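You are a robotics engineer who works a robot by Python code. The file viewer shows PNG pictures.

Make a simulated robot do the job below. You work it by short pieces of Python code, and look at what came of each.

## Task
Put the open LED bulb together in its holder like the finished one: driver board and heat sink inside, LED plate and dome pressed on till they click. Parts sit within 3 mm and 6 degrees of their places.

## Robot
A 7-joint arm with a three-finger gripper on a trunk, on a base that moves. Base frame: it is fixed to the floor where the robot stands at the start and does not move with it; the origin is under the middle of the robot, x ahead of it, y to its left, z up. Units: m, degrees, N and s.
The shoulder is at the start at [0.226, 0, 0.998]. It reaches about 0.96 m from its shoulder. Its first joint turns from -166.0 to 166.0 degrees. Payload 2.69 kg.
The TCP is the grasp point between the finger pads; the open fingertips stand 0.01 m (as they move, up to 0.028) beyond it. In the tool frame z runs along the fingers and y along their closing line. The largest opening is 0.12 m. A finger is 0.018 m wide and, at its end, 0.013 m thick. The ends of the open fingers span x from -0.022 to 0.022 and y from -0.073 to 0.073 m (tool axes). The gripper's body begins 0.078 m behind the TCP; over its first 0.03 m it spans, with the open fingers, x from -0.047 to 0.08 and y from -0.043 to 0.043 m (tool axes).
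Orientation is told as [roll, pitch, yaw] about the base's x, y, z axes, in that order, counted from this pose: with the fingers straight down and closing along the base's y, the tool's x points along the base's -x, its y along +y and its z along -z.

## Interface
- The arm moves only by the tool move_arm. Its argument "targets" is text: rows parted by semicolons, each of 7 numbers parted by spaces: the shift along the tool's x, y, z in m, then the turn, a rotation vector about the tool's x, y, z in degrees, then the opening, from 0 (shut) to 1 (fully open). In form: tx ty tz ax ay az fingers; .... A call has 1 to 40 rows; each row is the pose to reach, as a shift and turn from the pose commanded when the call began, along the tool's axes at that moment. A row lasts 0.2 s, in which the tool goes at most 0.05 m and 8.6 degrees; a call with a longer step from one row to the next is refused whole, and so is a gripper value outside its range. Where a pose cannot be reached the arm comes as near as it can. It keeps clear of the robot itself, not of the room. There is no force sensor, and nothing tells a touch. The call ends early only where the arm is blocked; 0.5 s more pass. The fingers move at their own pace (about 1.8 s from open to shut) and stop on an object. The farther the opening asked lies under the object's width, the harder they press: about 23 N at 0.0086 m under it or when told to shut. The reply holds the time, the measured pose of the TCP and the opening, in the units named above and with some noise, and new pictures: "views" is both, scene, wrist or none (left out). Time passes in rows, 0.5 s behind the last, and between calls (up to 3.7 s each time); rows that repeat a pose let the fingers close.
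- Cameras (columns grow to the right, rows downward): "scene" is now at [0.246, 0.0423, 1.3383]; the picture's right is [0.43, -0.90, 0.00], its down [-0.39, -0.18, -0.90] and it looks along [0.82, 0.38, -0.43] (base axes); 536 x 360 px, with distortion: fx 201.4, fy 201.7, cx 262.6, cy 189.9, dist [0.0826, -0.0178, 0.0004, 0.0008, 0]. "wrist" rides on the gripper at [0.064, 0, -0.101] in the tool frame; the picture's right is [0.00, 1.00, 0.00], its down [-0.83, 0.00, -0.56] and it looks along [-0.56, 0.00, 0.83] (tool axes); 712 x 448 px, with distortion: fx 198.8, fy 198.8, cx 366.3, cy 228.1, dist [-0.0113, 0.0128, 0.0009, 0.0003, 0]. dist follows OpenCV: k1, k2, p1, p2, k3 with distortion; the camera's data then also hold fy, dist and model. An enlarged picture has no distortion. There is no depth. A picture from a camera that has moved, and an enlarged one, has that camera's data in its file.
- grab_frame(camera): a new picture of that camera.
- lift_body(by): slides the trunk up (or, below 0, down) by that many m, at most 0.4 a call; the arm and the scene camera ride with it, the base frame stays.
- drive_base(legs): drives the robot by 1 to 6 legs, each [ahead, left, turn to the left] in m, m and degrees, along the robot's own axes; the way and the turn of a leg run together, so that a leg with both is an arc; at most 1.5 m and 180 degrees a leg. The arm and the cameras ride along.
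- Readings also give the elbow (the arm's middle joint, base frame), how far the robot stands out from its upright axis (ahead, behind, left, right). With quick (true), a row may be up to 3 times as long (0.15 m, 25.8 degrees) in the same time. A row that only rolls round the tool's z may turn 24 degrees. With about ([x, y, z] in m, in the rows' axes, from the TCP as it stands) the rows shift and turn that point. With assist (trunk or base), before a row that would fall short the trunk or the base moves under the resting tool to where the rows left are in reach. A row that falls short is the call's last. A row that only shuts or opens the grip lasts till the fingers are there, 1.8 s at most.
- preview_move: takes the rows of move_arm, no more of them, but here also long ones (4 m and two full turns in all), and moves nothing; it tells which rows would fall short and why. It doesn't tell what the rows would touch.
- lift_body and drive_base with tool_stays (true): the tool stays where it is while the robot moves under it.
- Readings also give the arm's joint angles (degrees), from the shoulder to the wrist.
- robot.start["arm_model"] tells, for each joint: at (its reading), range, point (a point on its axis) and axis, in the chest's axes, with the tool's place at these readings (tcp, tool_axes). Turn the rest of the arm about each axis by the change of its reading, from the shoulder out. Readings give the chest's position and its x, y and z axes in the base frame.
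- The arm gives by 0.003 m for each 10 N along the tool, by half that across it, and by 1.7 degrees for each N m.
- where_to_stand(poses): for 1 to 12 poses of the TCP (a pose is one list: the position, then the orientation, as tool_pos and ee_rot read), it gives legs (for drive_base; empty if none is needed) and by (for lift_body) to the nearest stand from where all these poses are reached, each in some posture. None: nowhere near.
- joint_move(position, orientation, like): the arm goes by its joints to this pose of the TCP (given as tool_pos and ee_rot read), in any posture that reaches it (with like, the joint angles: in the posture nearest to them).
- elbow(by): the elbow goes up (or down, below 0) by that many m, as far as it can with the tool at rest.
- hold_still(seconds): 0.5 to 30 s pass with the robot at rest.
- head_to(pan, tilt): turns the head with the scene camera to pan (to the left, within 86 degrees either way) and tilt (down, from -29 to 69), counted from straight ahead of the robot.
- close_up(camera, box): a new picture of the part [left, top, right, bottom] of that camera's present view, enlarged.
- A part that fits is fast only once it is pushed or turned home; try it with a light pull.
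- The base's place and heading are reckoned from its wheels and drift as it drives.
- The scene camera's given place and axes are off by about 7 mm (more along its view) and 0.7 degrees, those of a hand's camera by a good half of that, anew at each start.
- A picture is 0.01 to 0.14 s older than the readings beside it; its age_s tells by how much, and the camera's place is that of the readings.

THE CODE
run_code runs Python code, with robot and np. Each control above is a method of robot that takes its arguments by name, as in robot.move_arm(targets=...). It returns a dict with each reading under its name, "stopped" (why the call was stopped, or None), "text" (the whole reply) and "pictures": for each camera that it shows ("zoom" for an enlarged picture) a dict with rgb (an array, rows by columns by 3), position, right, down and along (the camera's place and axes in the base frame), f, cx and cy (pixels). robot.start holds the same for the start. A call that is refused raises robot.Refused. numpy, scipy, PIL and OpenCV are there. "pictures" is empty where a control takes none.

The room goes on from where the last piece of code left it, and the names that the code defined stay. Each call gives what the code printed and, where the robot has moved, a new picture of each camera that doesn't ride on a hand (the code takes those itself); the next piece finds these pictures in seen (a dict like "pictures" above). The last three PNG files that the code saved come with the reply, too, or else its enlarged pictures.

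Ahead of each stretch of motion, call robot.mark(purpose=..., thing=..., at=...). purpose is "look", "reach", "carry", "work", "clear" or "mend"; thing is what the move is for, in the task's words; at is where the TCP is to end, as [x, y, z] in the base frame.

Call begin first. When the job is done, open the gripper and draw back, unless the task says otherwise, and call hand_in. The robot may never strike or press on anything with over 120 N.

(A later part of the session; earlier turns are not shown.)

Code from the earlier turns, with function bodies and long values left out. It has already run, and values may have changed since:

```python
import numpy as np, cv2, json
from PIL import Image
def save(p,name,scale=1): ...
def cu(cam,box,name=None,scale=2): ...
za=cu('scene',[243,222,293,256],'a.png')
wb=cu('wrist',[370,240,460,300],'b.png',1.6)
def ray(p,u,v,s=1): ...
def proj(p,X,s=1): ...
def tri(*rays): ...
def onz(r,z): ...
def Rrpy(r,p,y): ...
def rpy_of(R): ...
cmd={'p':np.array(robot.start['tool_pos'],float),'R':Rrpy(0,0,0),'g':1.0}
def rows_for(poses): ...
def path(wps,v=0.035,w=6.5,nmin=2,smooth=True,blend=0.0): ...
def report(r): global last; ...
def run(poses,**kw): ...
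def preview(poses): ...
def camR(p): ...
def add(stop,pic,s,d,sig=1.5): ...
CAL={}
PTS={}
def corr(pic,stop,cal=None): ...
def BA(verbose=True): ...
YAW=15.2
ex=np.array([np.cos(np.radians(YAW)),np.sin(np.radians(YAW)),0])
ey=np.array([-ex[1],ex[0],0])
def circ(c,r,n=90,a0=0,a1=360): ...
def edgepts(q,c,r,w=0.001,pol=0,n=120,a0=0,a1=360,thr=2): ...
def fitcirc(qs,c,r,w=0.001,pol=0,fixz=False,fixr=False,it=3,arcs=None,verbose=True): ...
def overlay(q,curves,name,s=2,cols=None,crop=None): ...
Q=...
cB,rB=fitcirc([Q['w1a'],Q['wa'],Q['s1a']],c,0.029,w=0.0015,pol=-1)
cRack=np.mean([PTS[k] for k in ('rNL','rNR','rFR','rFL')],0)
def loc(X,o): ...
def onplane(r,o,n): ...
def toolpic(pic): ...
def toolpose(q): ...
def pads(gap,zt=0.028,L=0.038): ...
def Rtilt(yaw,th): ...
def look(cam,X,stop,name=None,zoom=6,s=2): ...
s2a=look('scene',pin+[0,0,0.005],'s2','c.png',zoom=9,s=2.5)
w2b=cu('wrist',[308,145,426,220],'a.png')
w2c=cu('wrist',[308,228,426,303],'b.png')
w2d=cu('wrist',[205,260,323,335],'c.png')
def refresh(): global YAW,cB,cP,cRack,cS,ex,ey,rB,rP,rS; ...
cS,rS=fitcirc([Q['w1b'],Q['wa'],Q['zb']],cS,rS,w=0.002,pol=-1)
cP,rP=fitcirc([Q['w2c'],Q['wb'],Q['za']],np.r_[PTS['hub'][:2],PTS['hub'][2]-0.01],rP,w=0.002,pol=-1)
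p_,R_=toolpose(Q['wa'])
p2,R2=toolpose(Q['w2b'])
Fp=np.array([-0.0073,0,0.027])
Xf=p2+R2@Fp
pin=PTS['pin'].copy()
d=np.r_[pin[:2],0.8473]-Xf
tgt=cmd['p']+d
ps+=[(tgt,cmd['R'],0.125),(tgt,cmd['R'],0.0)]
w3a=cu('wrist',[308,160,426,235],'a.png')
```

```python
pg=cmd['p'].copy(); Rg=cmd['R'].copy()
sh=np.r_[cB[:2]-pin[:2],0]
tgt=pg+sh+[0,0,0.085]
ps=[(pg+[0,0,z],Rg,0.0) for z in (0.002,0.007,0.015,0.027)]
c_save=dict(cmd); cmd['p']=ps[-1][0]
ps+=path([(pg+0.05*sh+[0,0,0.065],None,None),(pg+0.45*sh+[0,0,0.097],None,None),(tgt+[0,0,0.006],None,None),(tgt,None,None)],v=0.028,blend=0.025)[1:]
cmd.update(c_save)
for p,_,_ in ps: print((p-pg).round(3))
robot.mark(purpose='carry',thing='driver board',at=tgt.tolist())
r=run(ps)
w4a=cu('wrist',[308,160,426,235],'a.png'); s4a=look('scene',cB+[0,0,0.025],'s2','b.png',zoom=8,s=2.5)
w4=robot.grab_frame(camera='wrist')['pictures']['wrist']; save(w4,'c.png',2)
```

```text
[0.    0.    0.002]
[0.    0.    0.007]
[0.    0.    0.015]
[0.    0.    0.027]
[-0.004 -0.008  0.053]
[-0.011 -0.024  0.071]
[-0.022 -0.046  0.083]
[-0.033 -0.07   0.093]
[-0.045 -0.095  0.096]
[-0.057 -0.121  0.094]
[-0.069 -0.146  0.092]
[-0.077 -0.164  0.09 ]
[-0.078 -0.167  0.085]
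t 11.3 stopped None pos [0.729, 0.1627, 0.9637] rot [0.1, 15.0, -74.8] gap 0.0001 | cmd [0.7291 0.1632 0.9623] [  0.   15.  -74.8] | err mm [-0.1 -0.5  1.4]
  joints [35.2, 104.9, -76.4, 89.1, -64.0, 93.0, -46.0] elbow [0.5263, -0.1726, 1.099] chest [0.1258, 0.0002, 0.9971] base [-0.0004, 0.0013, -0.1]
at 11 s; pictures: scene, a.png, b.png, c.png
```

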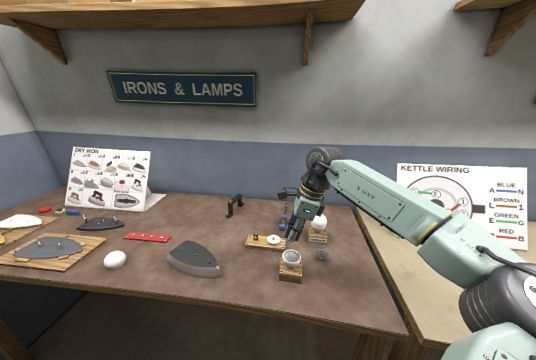

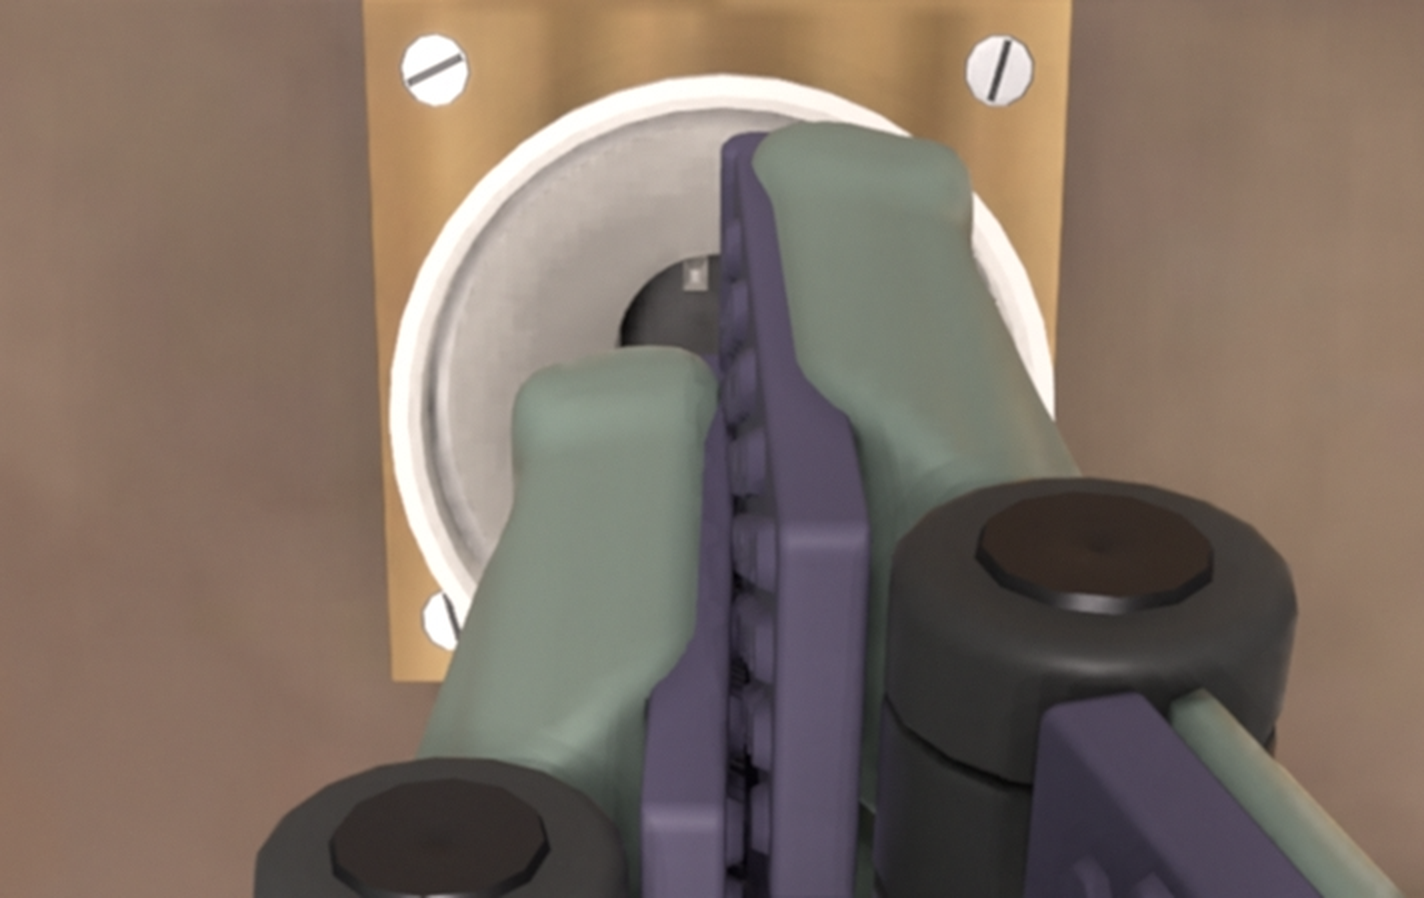

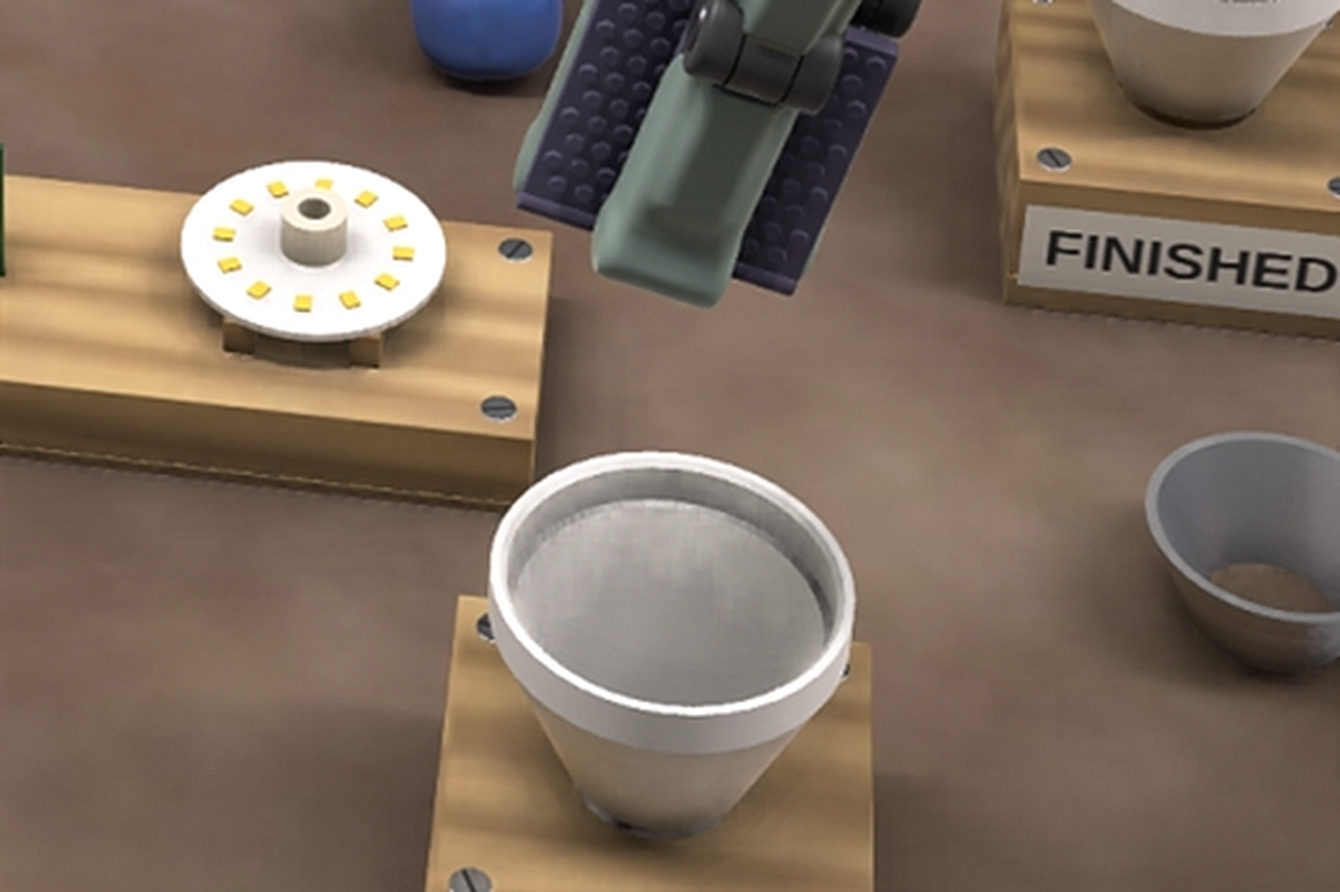

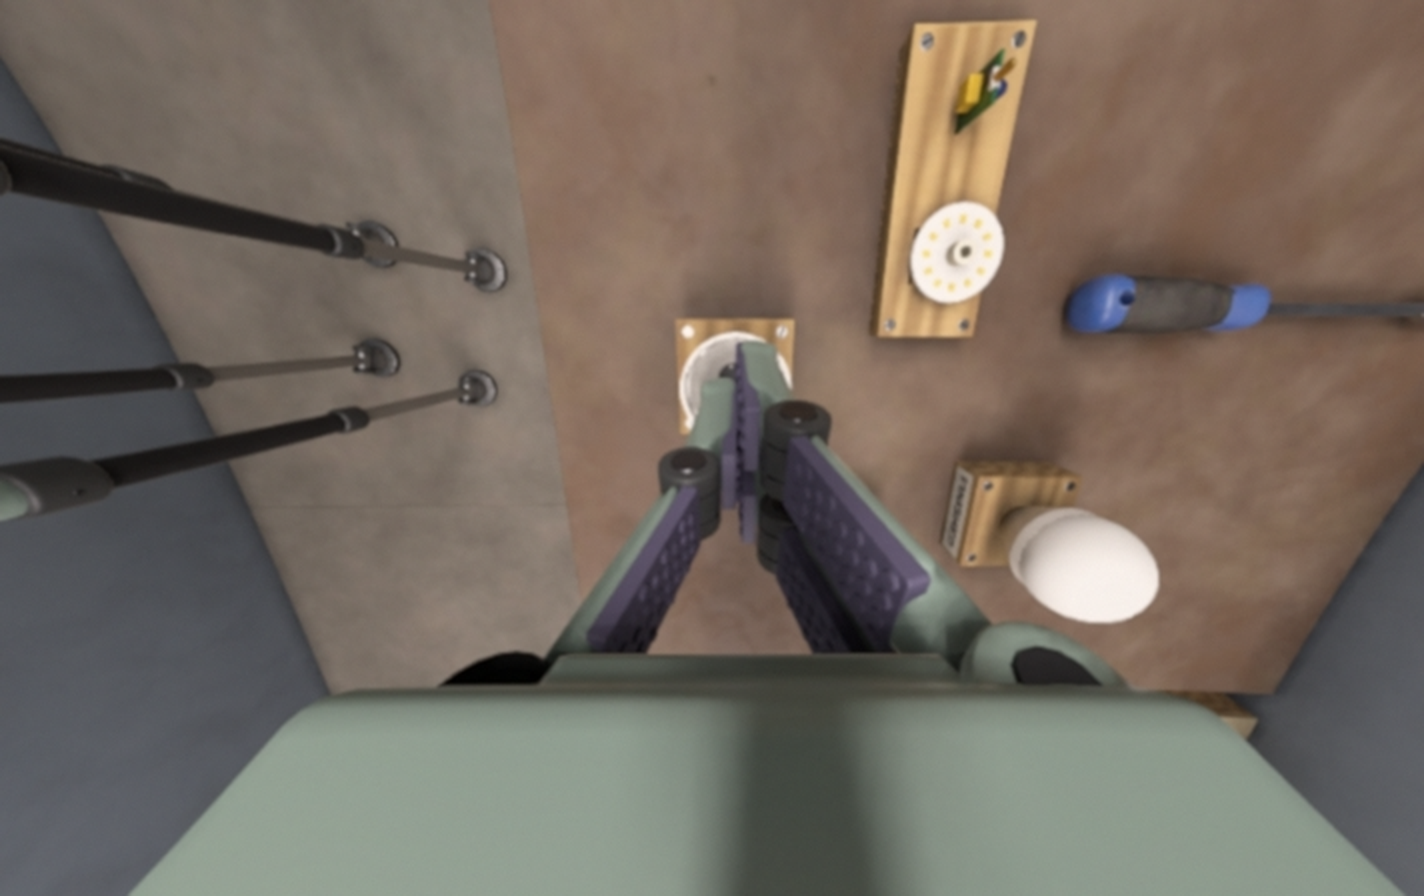

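```python
w4b=look('wrist',pin-[0,0,0.02],'w4','a.png'); s4b=look('scene',pin-[0,0,0.02],'s2','b.png',zoom=14,s=2.5)
w4c=cu('wrist',[420,95,538,170],'c.png')
```

```text
at 11 s; pictures: a.png, b.png, c.png
```

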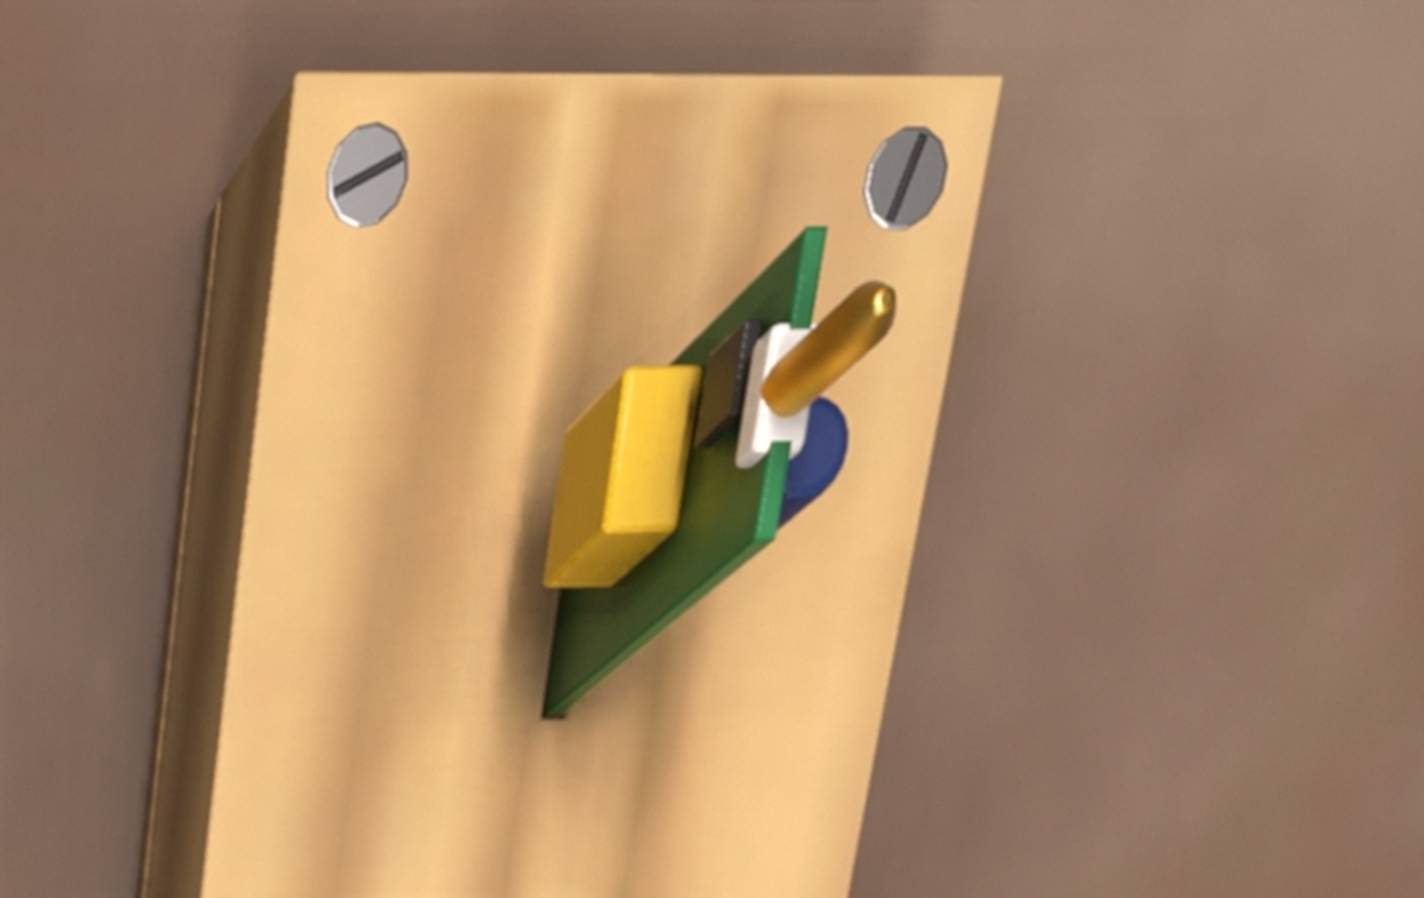

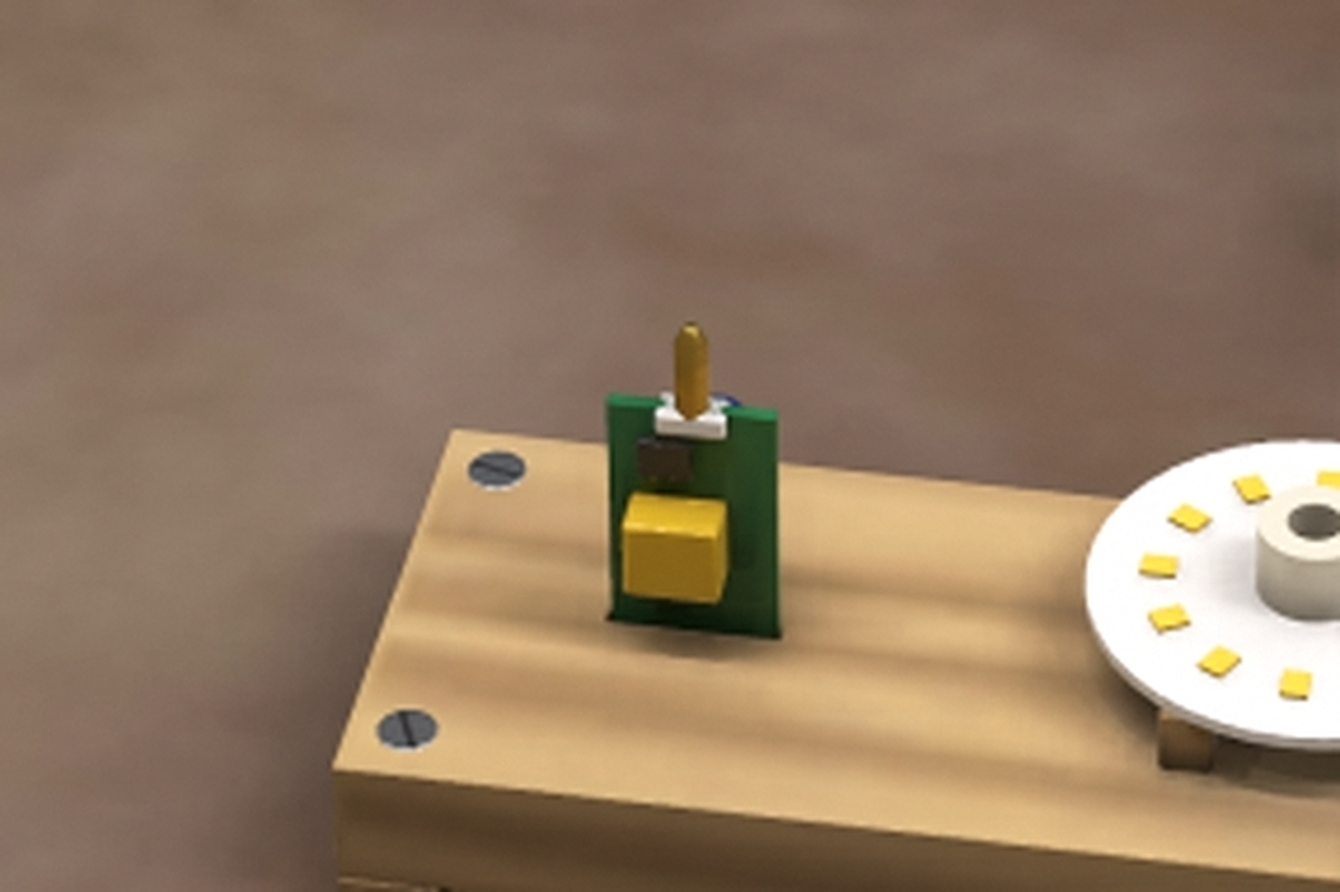

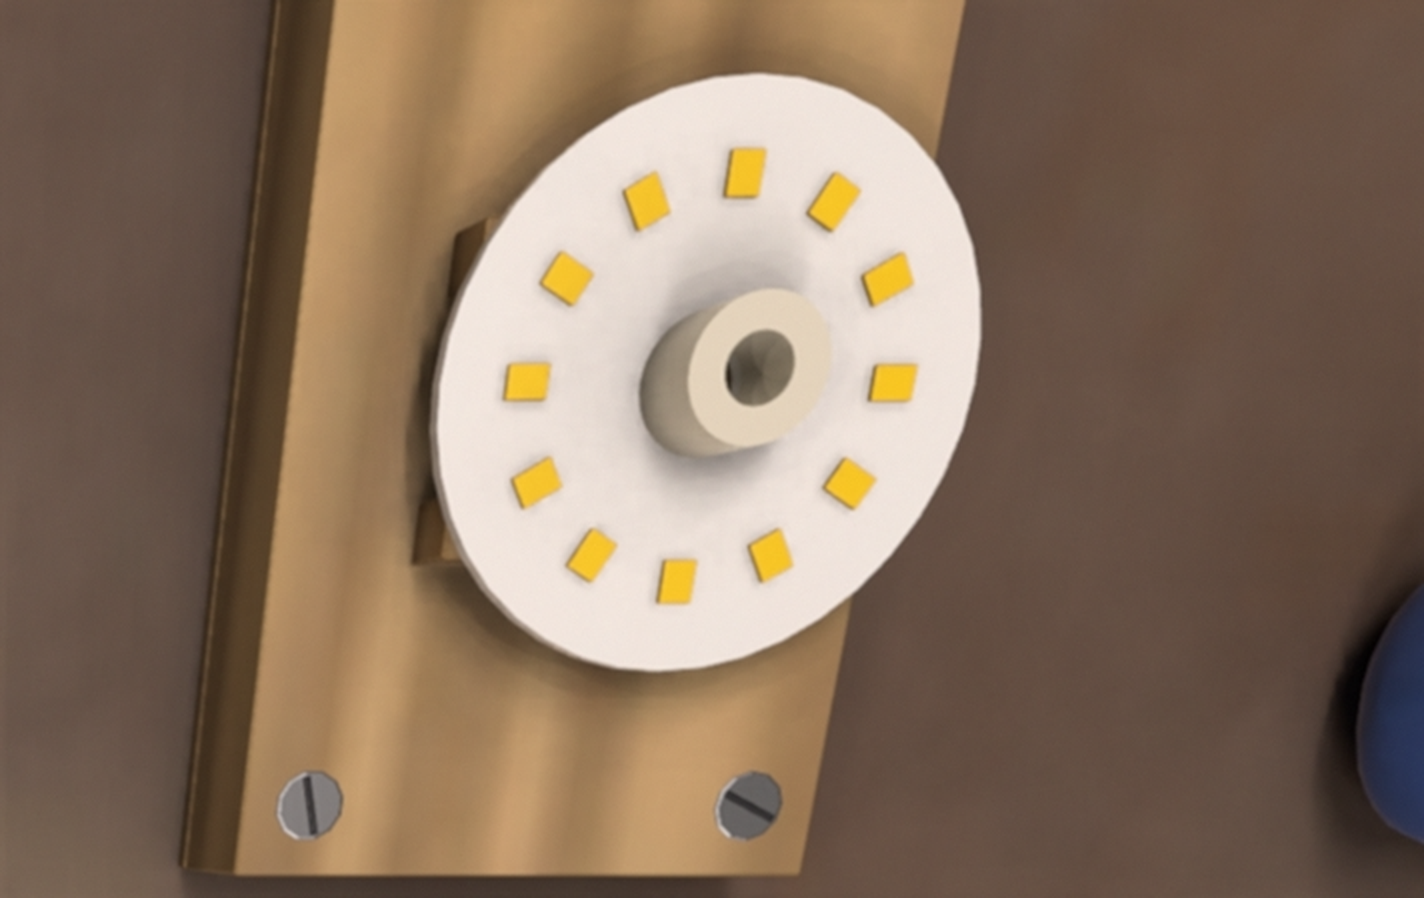

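```python
add('w4',w4a,2,dict(hNL=(435,70),hFL=(1000,70),cNR=(392,681)))
add('w4',w4b,2,dict(sNL=(368,175),sFL=(905,177),rNL=(296,71),rFL=(1003,76)))
add('w4',w4c,2,dict(sNR=(310,805),sFR=(748,805),rNR=(235,875),rFR=(801,875),hub=(760,367)))
add('w3',w3a,2,dict(sNL=(410,105),sFL=(1061,106),rNL=(307,3),rFL=(1163,3)))
add('w3',w3a,2,dict(bTL=(732,445),bTR=(730,744)),3)
s=BA(False); print(s.cost,{k:((v[:3]*1000).round(2),np.degrees(v[3:]).round(2)) for k,v in CAL.items()})
refresh()
q4=corr(w4b,'w4'); q3=corr(w3a,'w3'); q4s=corr(s4b,'s2')
pin=PTS['pin'].copy(); print('pin',pin)
for nm,a,b in [('pin top',(884,295),(708,718)),('bTL',(816,227),(710,551)),('bTR',(764,541),(709,812)),('trafo top L',(626,368),(621,563)),('trafo top R',(604,531),(622,702)),('hdr top L front',(772,326),(683,627)),('hdr top R front',(752,452),(683,737))]:
    X,e=tri(ray(q4,*a,2),ray(Q['w2b'],*b,2)); print(nm,loc(X,pin),round(e*1000,2))
print('hdr bottom R front',loc(onplane(ray(q4,737,465,2),pin-0.002*ex,ex),pin))
print('trafo bot R',loc(onplane(ray(q4,545,586,2),pin-0.0068*ex,ex),pin))
for z_ in (0.838,0.840,0.842):
    c=onz(ray(Q['w2b'],769,700,2),z_); e=onz(ray(Q['w2b'],812,700,2),z_); print('cap',loc(c,pin),np.linalg.norm(c-e))
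cs=[circ(onz(ray(Q['w2b'],769,700,2),z_),0.0032) for z_ in (0.838,0.840,0.842)]
overlay(q4,cs,'a.png',3,crop=(900,300,1500,900))
p3,R3=toolpose(q3); print('tool at grasp',p3,rpy_of(R3),'offset',(p3-pg)*1000)
print('pin top in tool',R3.T@(pin-p3)*1000,'pin base',R3.T@(pin-[0,0,0.011]-p3)*1000)
p4,R4=toolpose(q4); print('tool now',p4,rpy_of(R4),'offset',(p4-cmd['p'])*1000)
qt=toolpic(w3a)
overlay(qt,pads(0.0041,0.0258,0.0475),'b.png')
```

```text
20.32798322202944 {'W': (array([-1.45,  1.63,  1.79]), array([-0.24,  0.14,  0.13])), 'S': (array([-0.05, -2.99,  0.25]), array([-0.34,  0.65,  0.35])), 's0': (array([-0.  ,  0.02,  0.08]), array([-0.01, -0.  , -0.  ])), 's1': (array([-0.09, -0.02,  0.01]), array([ 0.  , -0.  ,  0.01])), 'w0': (array([-0.07,  0.04, -0.  ]), array([-0.04, -0.08,  0.09])), 'w1': (array([ 0.01,  0.28, -0.51]), array([-0.02,  0.03, -0.05])), 's2': (array([ 0.09, -0.01, -0.09]), array([ 0.  ,  0.01, -0.  ])), 'w2': (array([-0.57, -0.09, -0.22]), array([ 0.01, -0.02,  0.  ])), 'w3': (array([0.39, 0.05, 0.23]), array([-0.05,  0.05, -0.06])), 'w4': (array([ 0.14, -0.22,  0.59]), array([0.05, 0.05, 0.06]))}
c [0.7316 0.1628 0.8704] r mm 28.76 n [119, 119, 120] med res 0.069
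yaw 15.235368913527338 holder [0.7316 0.1628 0.8281]
pin [0.81   0.3292 0.8575]
pin top [  0.08  -0.07 857.47] 0.09
bTL [  0.33   9.47 846.11] 0.15
bTR [  0.36  -9.73 846.15] 0.26
trafo top L [ -6.41   6.72 833.61] 0.12
trafo top R [ -6.38  -4.05 833.94] 0.21
hdr top L front [ -1.53   3.87 845.54] 0.26
hdr top R front [ -1.59  -4.09 845.94] 0.2
hdr bottom R front [ -2.    -4.66 845.13]
trafo bot R [ -6.8   -4.73 826.17]
cap [  4.77  -2.91 838.  ] 0.00327306832633975
cap [  4.7   -2.48 840.  ] 0.0032362720084881977
cap [  4.64  -2.06 842.  ] 0.0031994756906366596
tool at grasp [0.8098 0.3297 0.8749] [  0.3633  14.5887 -74.5968] offset [ 2.5473 -0.0343 -2.3522]
pin top in tool [-4.8571 -0.0555 16.7822] pin base [-7.6278 -0.123  27.4273]
tool now [0.7312 0.1625 0.9597] [  0.3955  14.7563 -74.6374] offset [ 2.1254 -0.6869 -2.5808]
at 11 s; pictures: a.png, b.png
```

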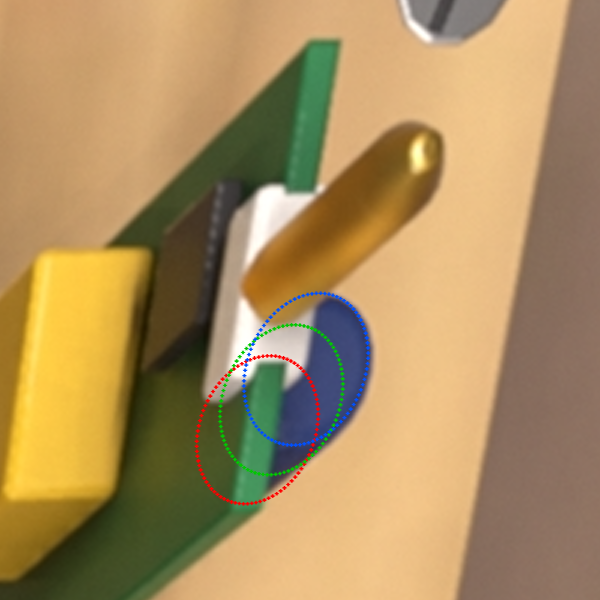

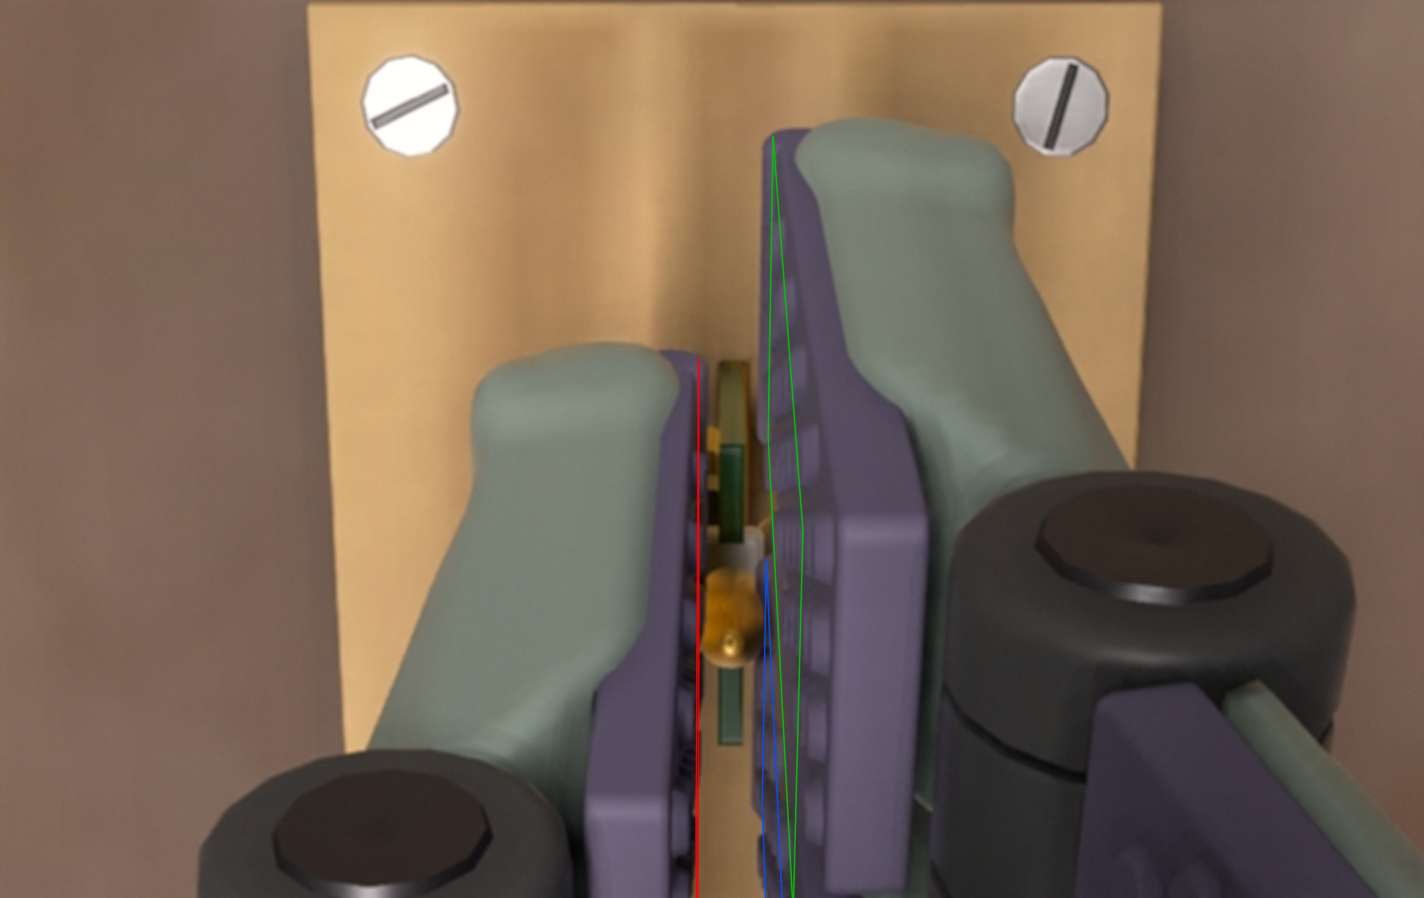

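```python
pg2=pg+[0,0,-0.0032]-0.0003*ey
ps=path([(pg2+[-0.012,-0.025,0.065],None,0.085),(pg2+[0,0,0.035],None,None)],v=0.035,blend=0.02)
ps=[(p,R,0.085) for p,R,g in ps][:-1]
ps+=[(pg2+[0,0,z],Rg,0.085) for z in (0.028,0.016,0.007,0.002,0.0)]
for p,_,_ in ps: print((p-pg2).round(3))
robot.mark(purpose='mend',thing='driver board (grip anew after it slipped)',at=pg2.tolist())
r=run(ps)
w5a=cu('wrist',[308,152,426,227],'a.png'); s5a=look('scene',pin,'s2','b.png',zoom=12,s=2.5)
w5c=cu('wrist',[308,250,426,325],'c.png')
```

```text
[-0.073 -0.155  0.086]
[-0.059 -0.125  0.081]
[-0.044 -0.093  0.076]
[-0.029 -0.061  0.071]
[-0.015 -0.031  0.064]
[-0.004 -0.008  0.044]
[0.    0.    0.028]
[0.    0.    0.016]
[0.    0.    0.007]
[0.    0.    0.002]
[0. 0. 0.]
t 13.7 stopped None pos [0.805, 0.3289, 0.8759] rot [0.1, 15.0, -74.8] gap 0.0098 | cmd [0.8073 0.3294 0.8741] [  0.   15.  -74.8] | err mm [-2.3 -0.5  1.8]
  joints [5.0, 98.9, -87.3, 58.2, -72.2, 87.4, -50.9] elbow [0.5838, 0.0037, 1.0562] chest [0.1256, 0.0002, 0.9972] base [-0.0004, 0.0013, -0.1]
at 14 s; pictures: scene, a.png, b.png, c.png
```

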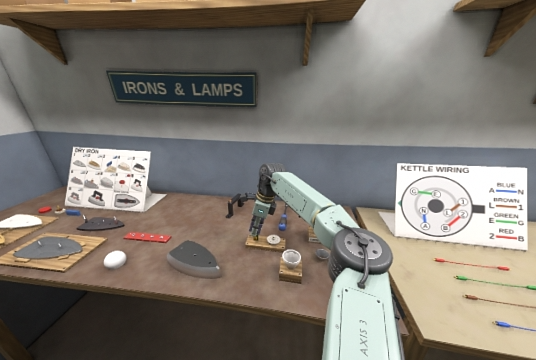

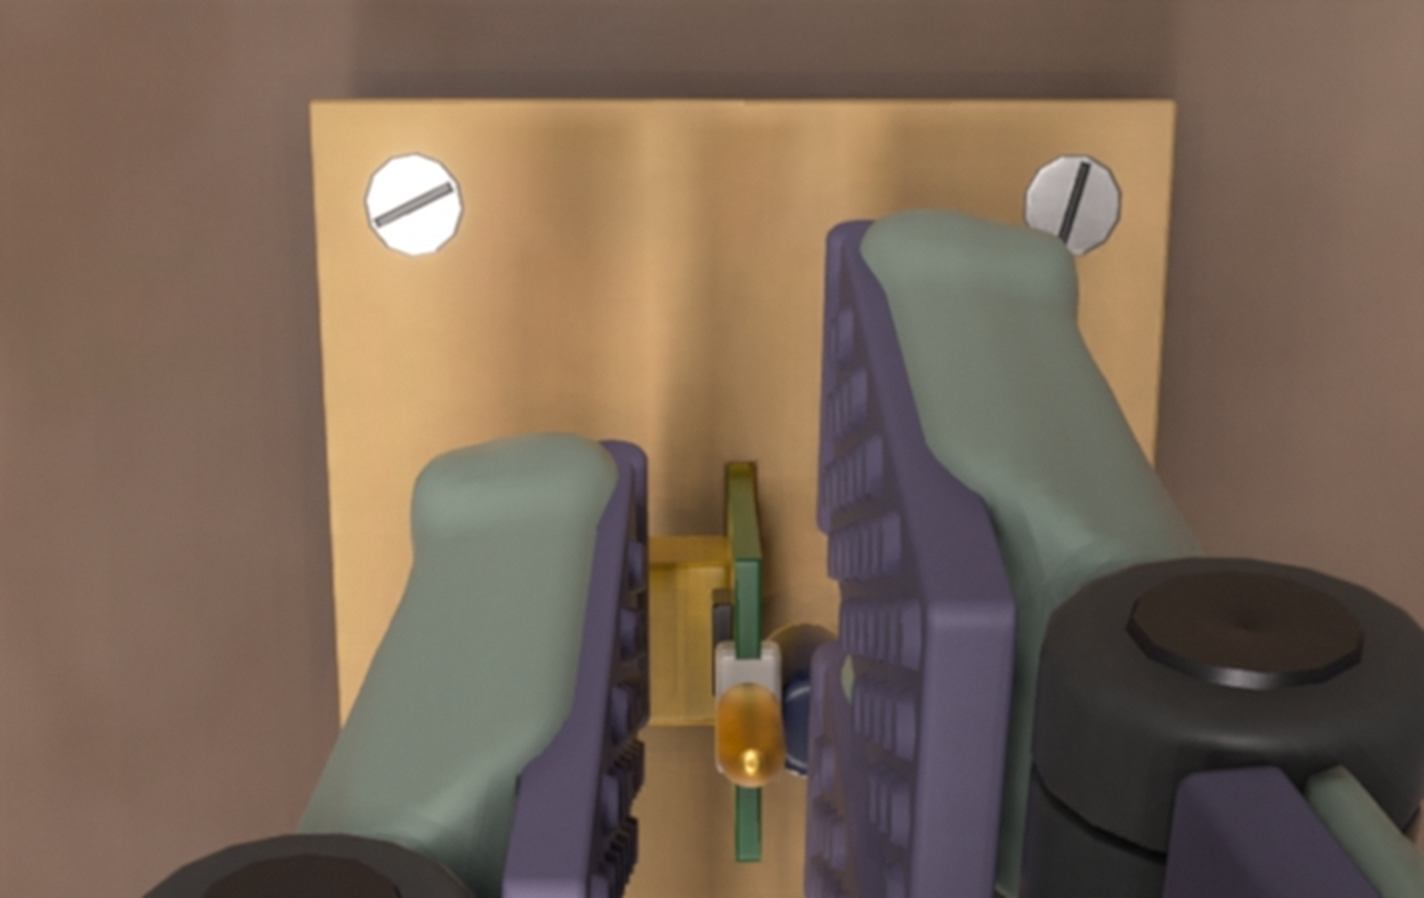

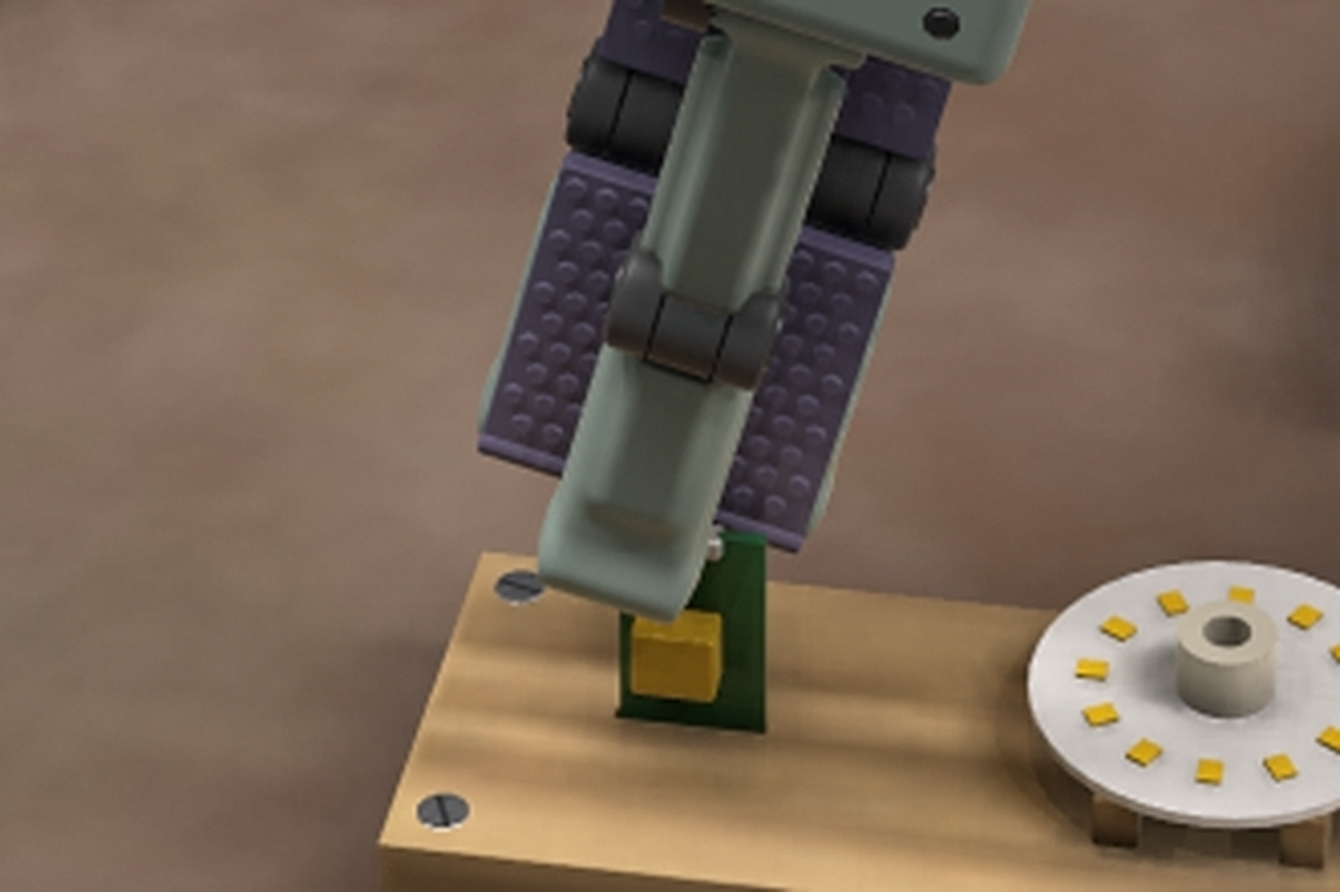

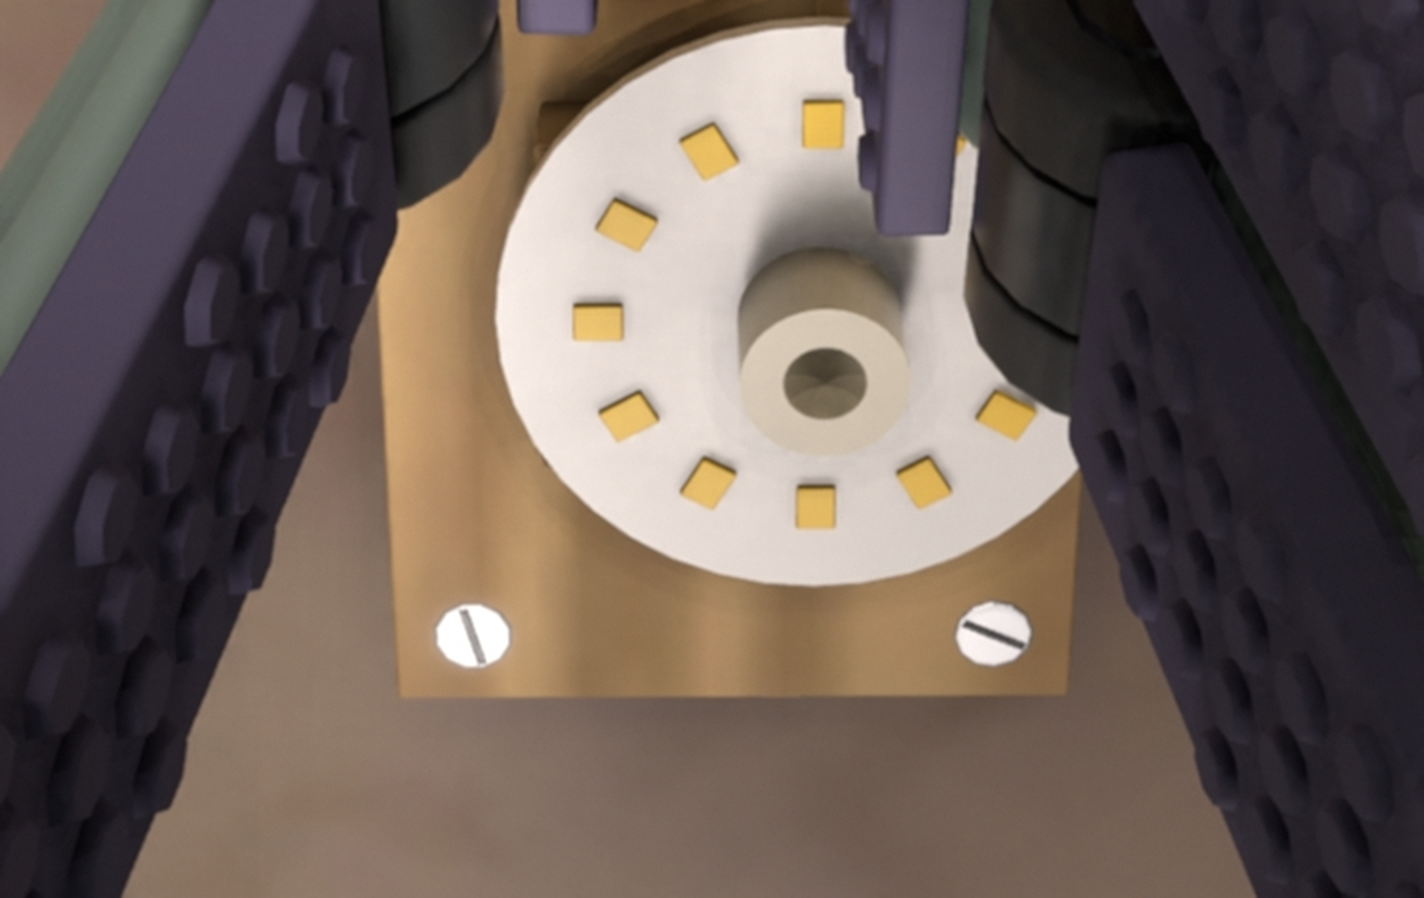

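```python
add('w5',w5a,2,dict(sNL=(414,204),sFL=(1073,204),rNL=(309,100),rFL=(1176,100)))
add('w5',w5c,2,dict(sNR=(473,635),sFR=(993,633),rNR=(400,697),rFR=(1066,694),hub=(825,383)))
s=BA(False); refresh(); pin=PTS['pin'].copy()
q5=corr(w5a,'w5'); p5,R5=toolpose(q5); print('tool',p5,rpy_of(R5),'offset',(p5-cmd['p'])*1000)
q3=corr(w3a,'w3'); p3,R3=toolpose(q3); print('tool3',p3,rpy_of(R3),'offset',(p3-pg)*1000)
print('tip pt now',loc(p5+R5@[-0.0075,0,0.0266],cRack),'then',loc(p3+R3@[-0.0075,0,0.0258],cRack))
print('pin now',loc(onz(ray(q5,750,764,2),pin[2]),cRack),'before',loc(pin,cRack))
for uv in ((748,559),(748,860)): print('board top',loc(onz(ray(q5,*uv,2),0.8461),cRack))
for uv in ((725,463),(757,463)): print('slot',loc(onz(ray(q5,*uv,2),cRack[2]),cRack))
Image.fromarray(cv2.resize(w5a['rgb'][215:449,310:440],None,fx=5,fy=5,interpolation=cv2.INTER_CUBIC)).save('a.png')
```

```text
c [0.7315 0.1628 0.8707] r mm 28.72 n [119, 119, 120] med res 0.07
yaw 15.21579185175979 holder [0.7315 0.1627 0.8285]
tool [0.8091 0.3291 0.8729] [  0.4335  14.7333 -74.6441] offset [ 1.8    -0.3189 -1.2191]
tool3 [0.8097 0.3294 0.8752] [  0.3546  14.5684 -74.6111] offset [ 2.4423 -0.3251 -2.1113]
tip pt now [ -1.2   39.8  845.23] then [ -0.62  39.65 848.31]
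pin now [ -0.37  39.12 857.87] before [ -0.75  39.97 857.87]
board top [ -0.26  48.7  846.1 ]
board top [ -0.13  29.6  846.1 ]
slot [ -1.18  50.   815.57]
slot [  1.14  50.   815.57]
at 14 s; pictures: a.png
```

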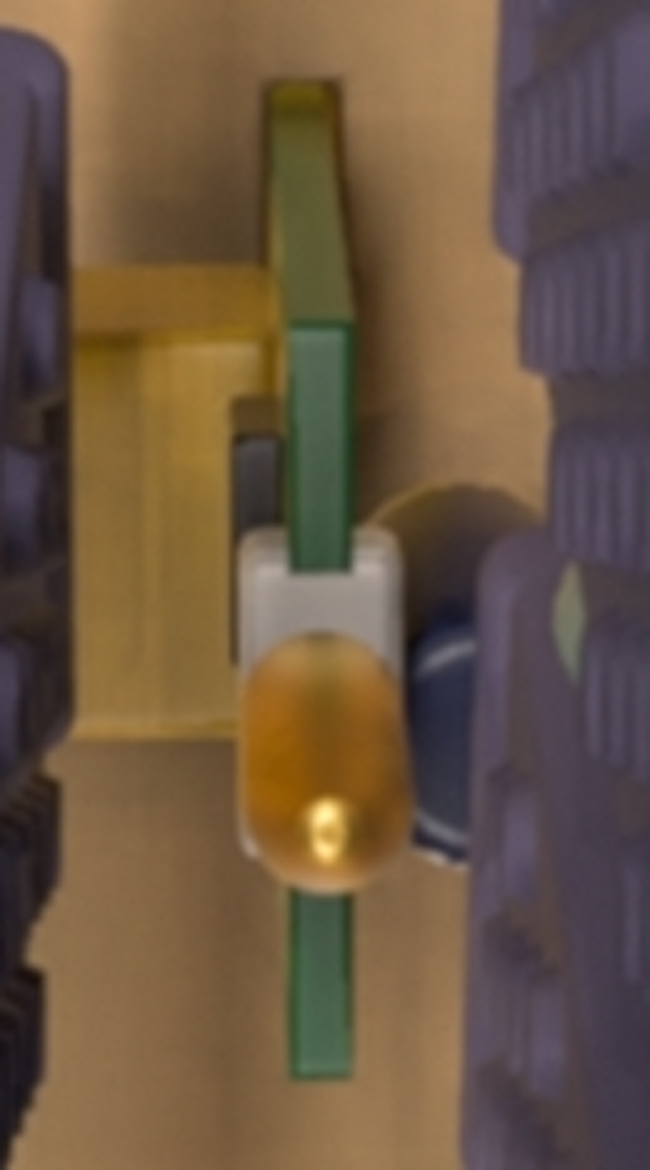

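```python
pg2=cmd['p']+0.0011*ex-0.0002*ey+[0,0,0.0002]
ps=[(pg2,Rg,0.085),(pg2,Rg,0.0),(pg2,Rg,0.0)]+[(pg2+[0,0,z],Rg,0.0) for z in (0.0007,0.002,0.0035,0.005)]
robot.mark(purpose='mend',thing='driver board (grip anew and ease it up)',at=(pg2+[0,0,0.005]).tolist())
r=run(ps)
w6a=cu('wrist',[308,152,426,227],'a.png'); s6a=look('scene',pin,'s2','b.png',zoom=12,s=2.5)
```

```text
t 16.1 stopped None pos [0.8073, 0.3305, 0.8806] rot [0.1, 15.0, -74.8] gap 0.004 | cmd [0.8085 0.3295 0.8793] [  0.   15.  -74.8] | err mm [-1.2  1.   1.3]
  joints [4.8, 99.3, -87.1, 57.5, -72.0, 87.9, -51.1] elbow [0.5823, 0.0042, 1.0574] chest [0.1257, 0.0002, 0.9971] base [-0.0004, 0.0013, -0.1]
at 16 s; pictures: scene, a.png, b.png
```

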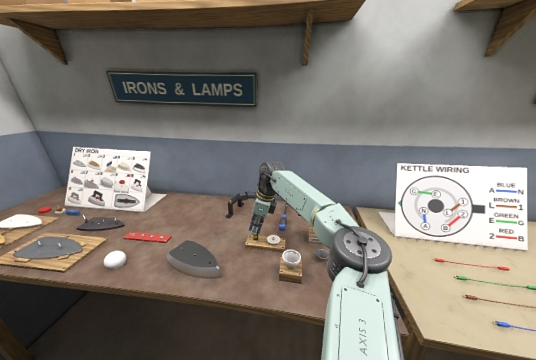

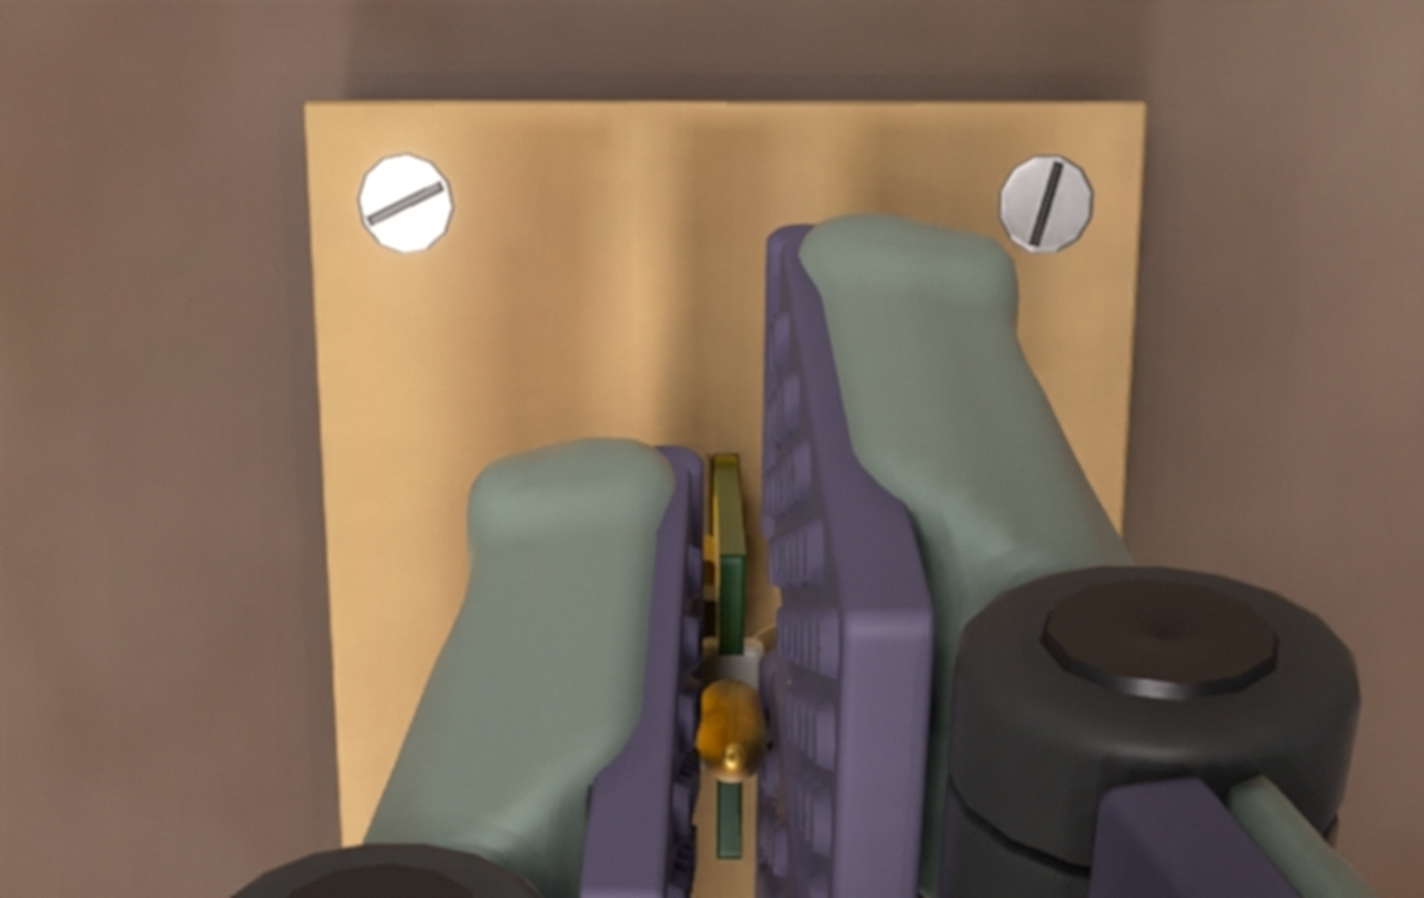

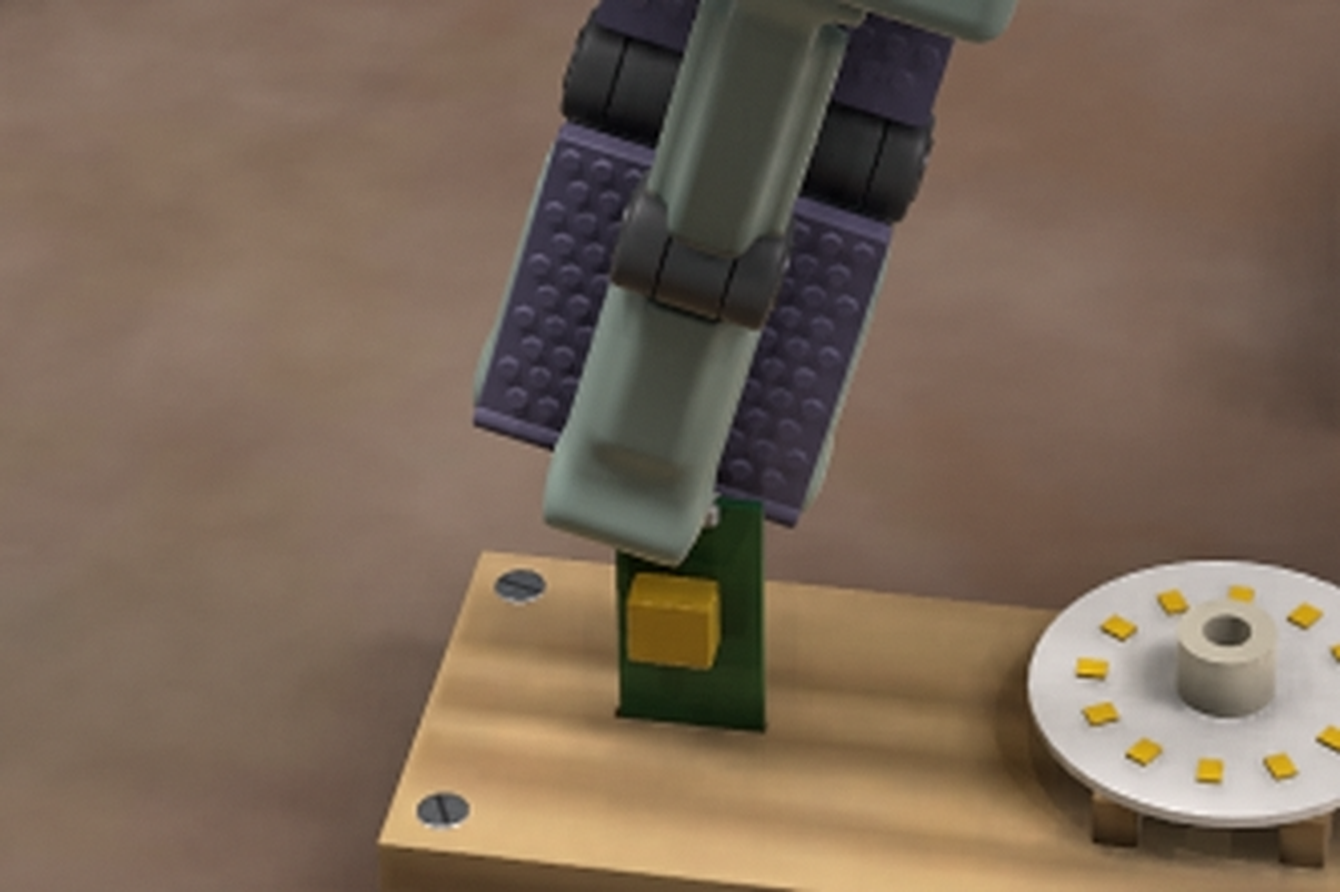

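```python
ps=[(pg2+[0,0,z],Rg,0.0) for z in (0.006,0.008,0.010,0.012,0.014,0.016,0.018,0.020)]
robot.mark(purpose='carry',thing='driver board',at=(pg2+[0,0,0.02]).tolist())
r=run(ps)
w7a=cu('wrist',[308,152,426,227],'a.png'); s7a=look('scene',pin,'s2','b.png',zoom=12,s=2.5)
```

```text
t 18.1 stopped None pos [0.8071, 0.3304, 0.8955] rot [0.1, 15.0, -74.8] gap 0.004 | cmd [0.8085 0.3295 0.8943] [  0.   15.  -74.8] | err mm [-1.4  0.9  1.2]
  joints [4.4, 100.4, -86.5, 56.5, -71.4, 89.2, -51.3] elbow [0.5804, 0.0081, 1.0642] chest [0.1257, 0.0002, 0.9971] base [-0.0004, 0.0013, -0.1]
at 18 s; pictures: scene, a.png, b.png
```

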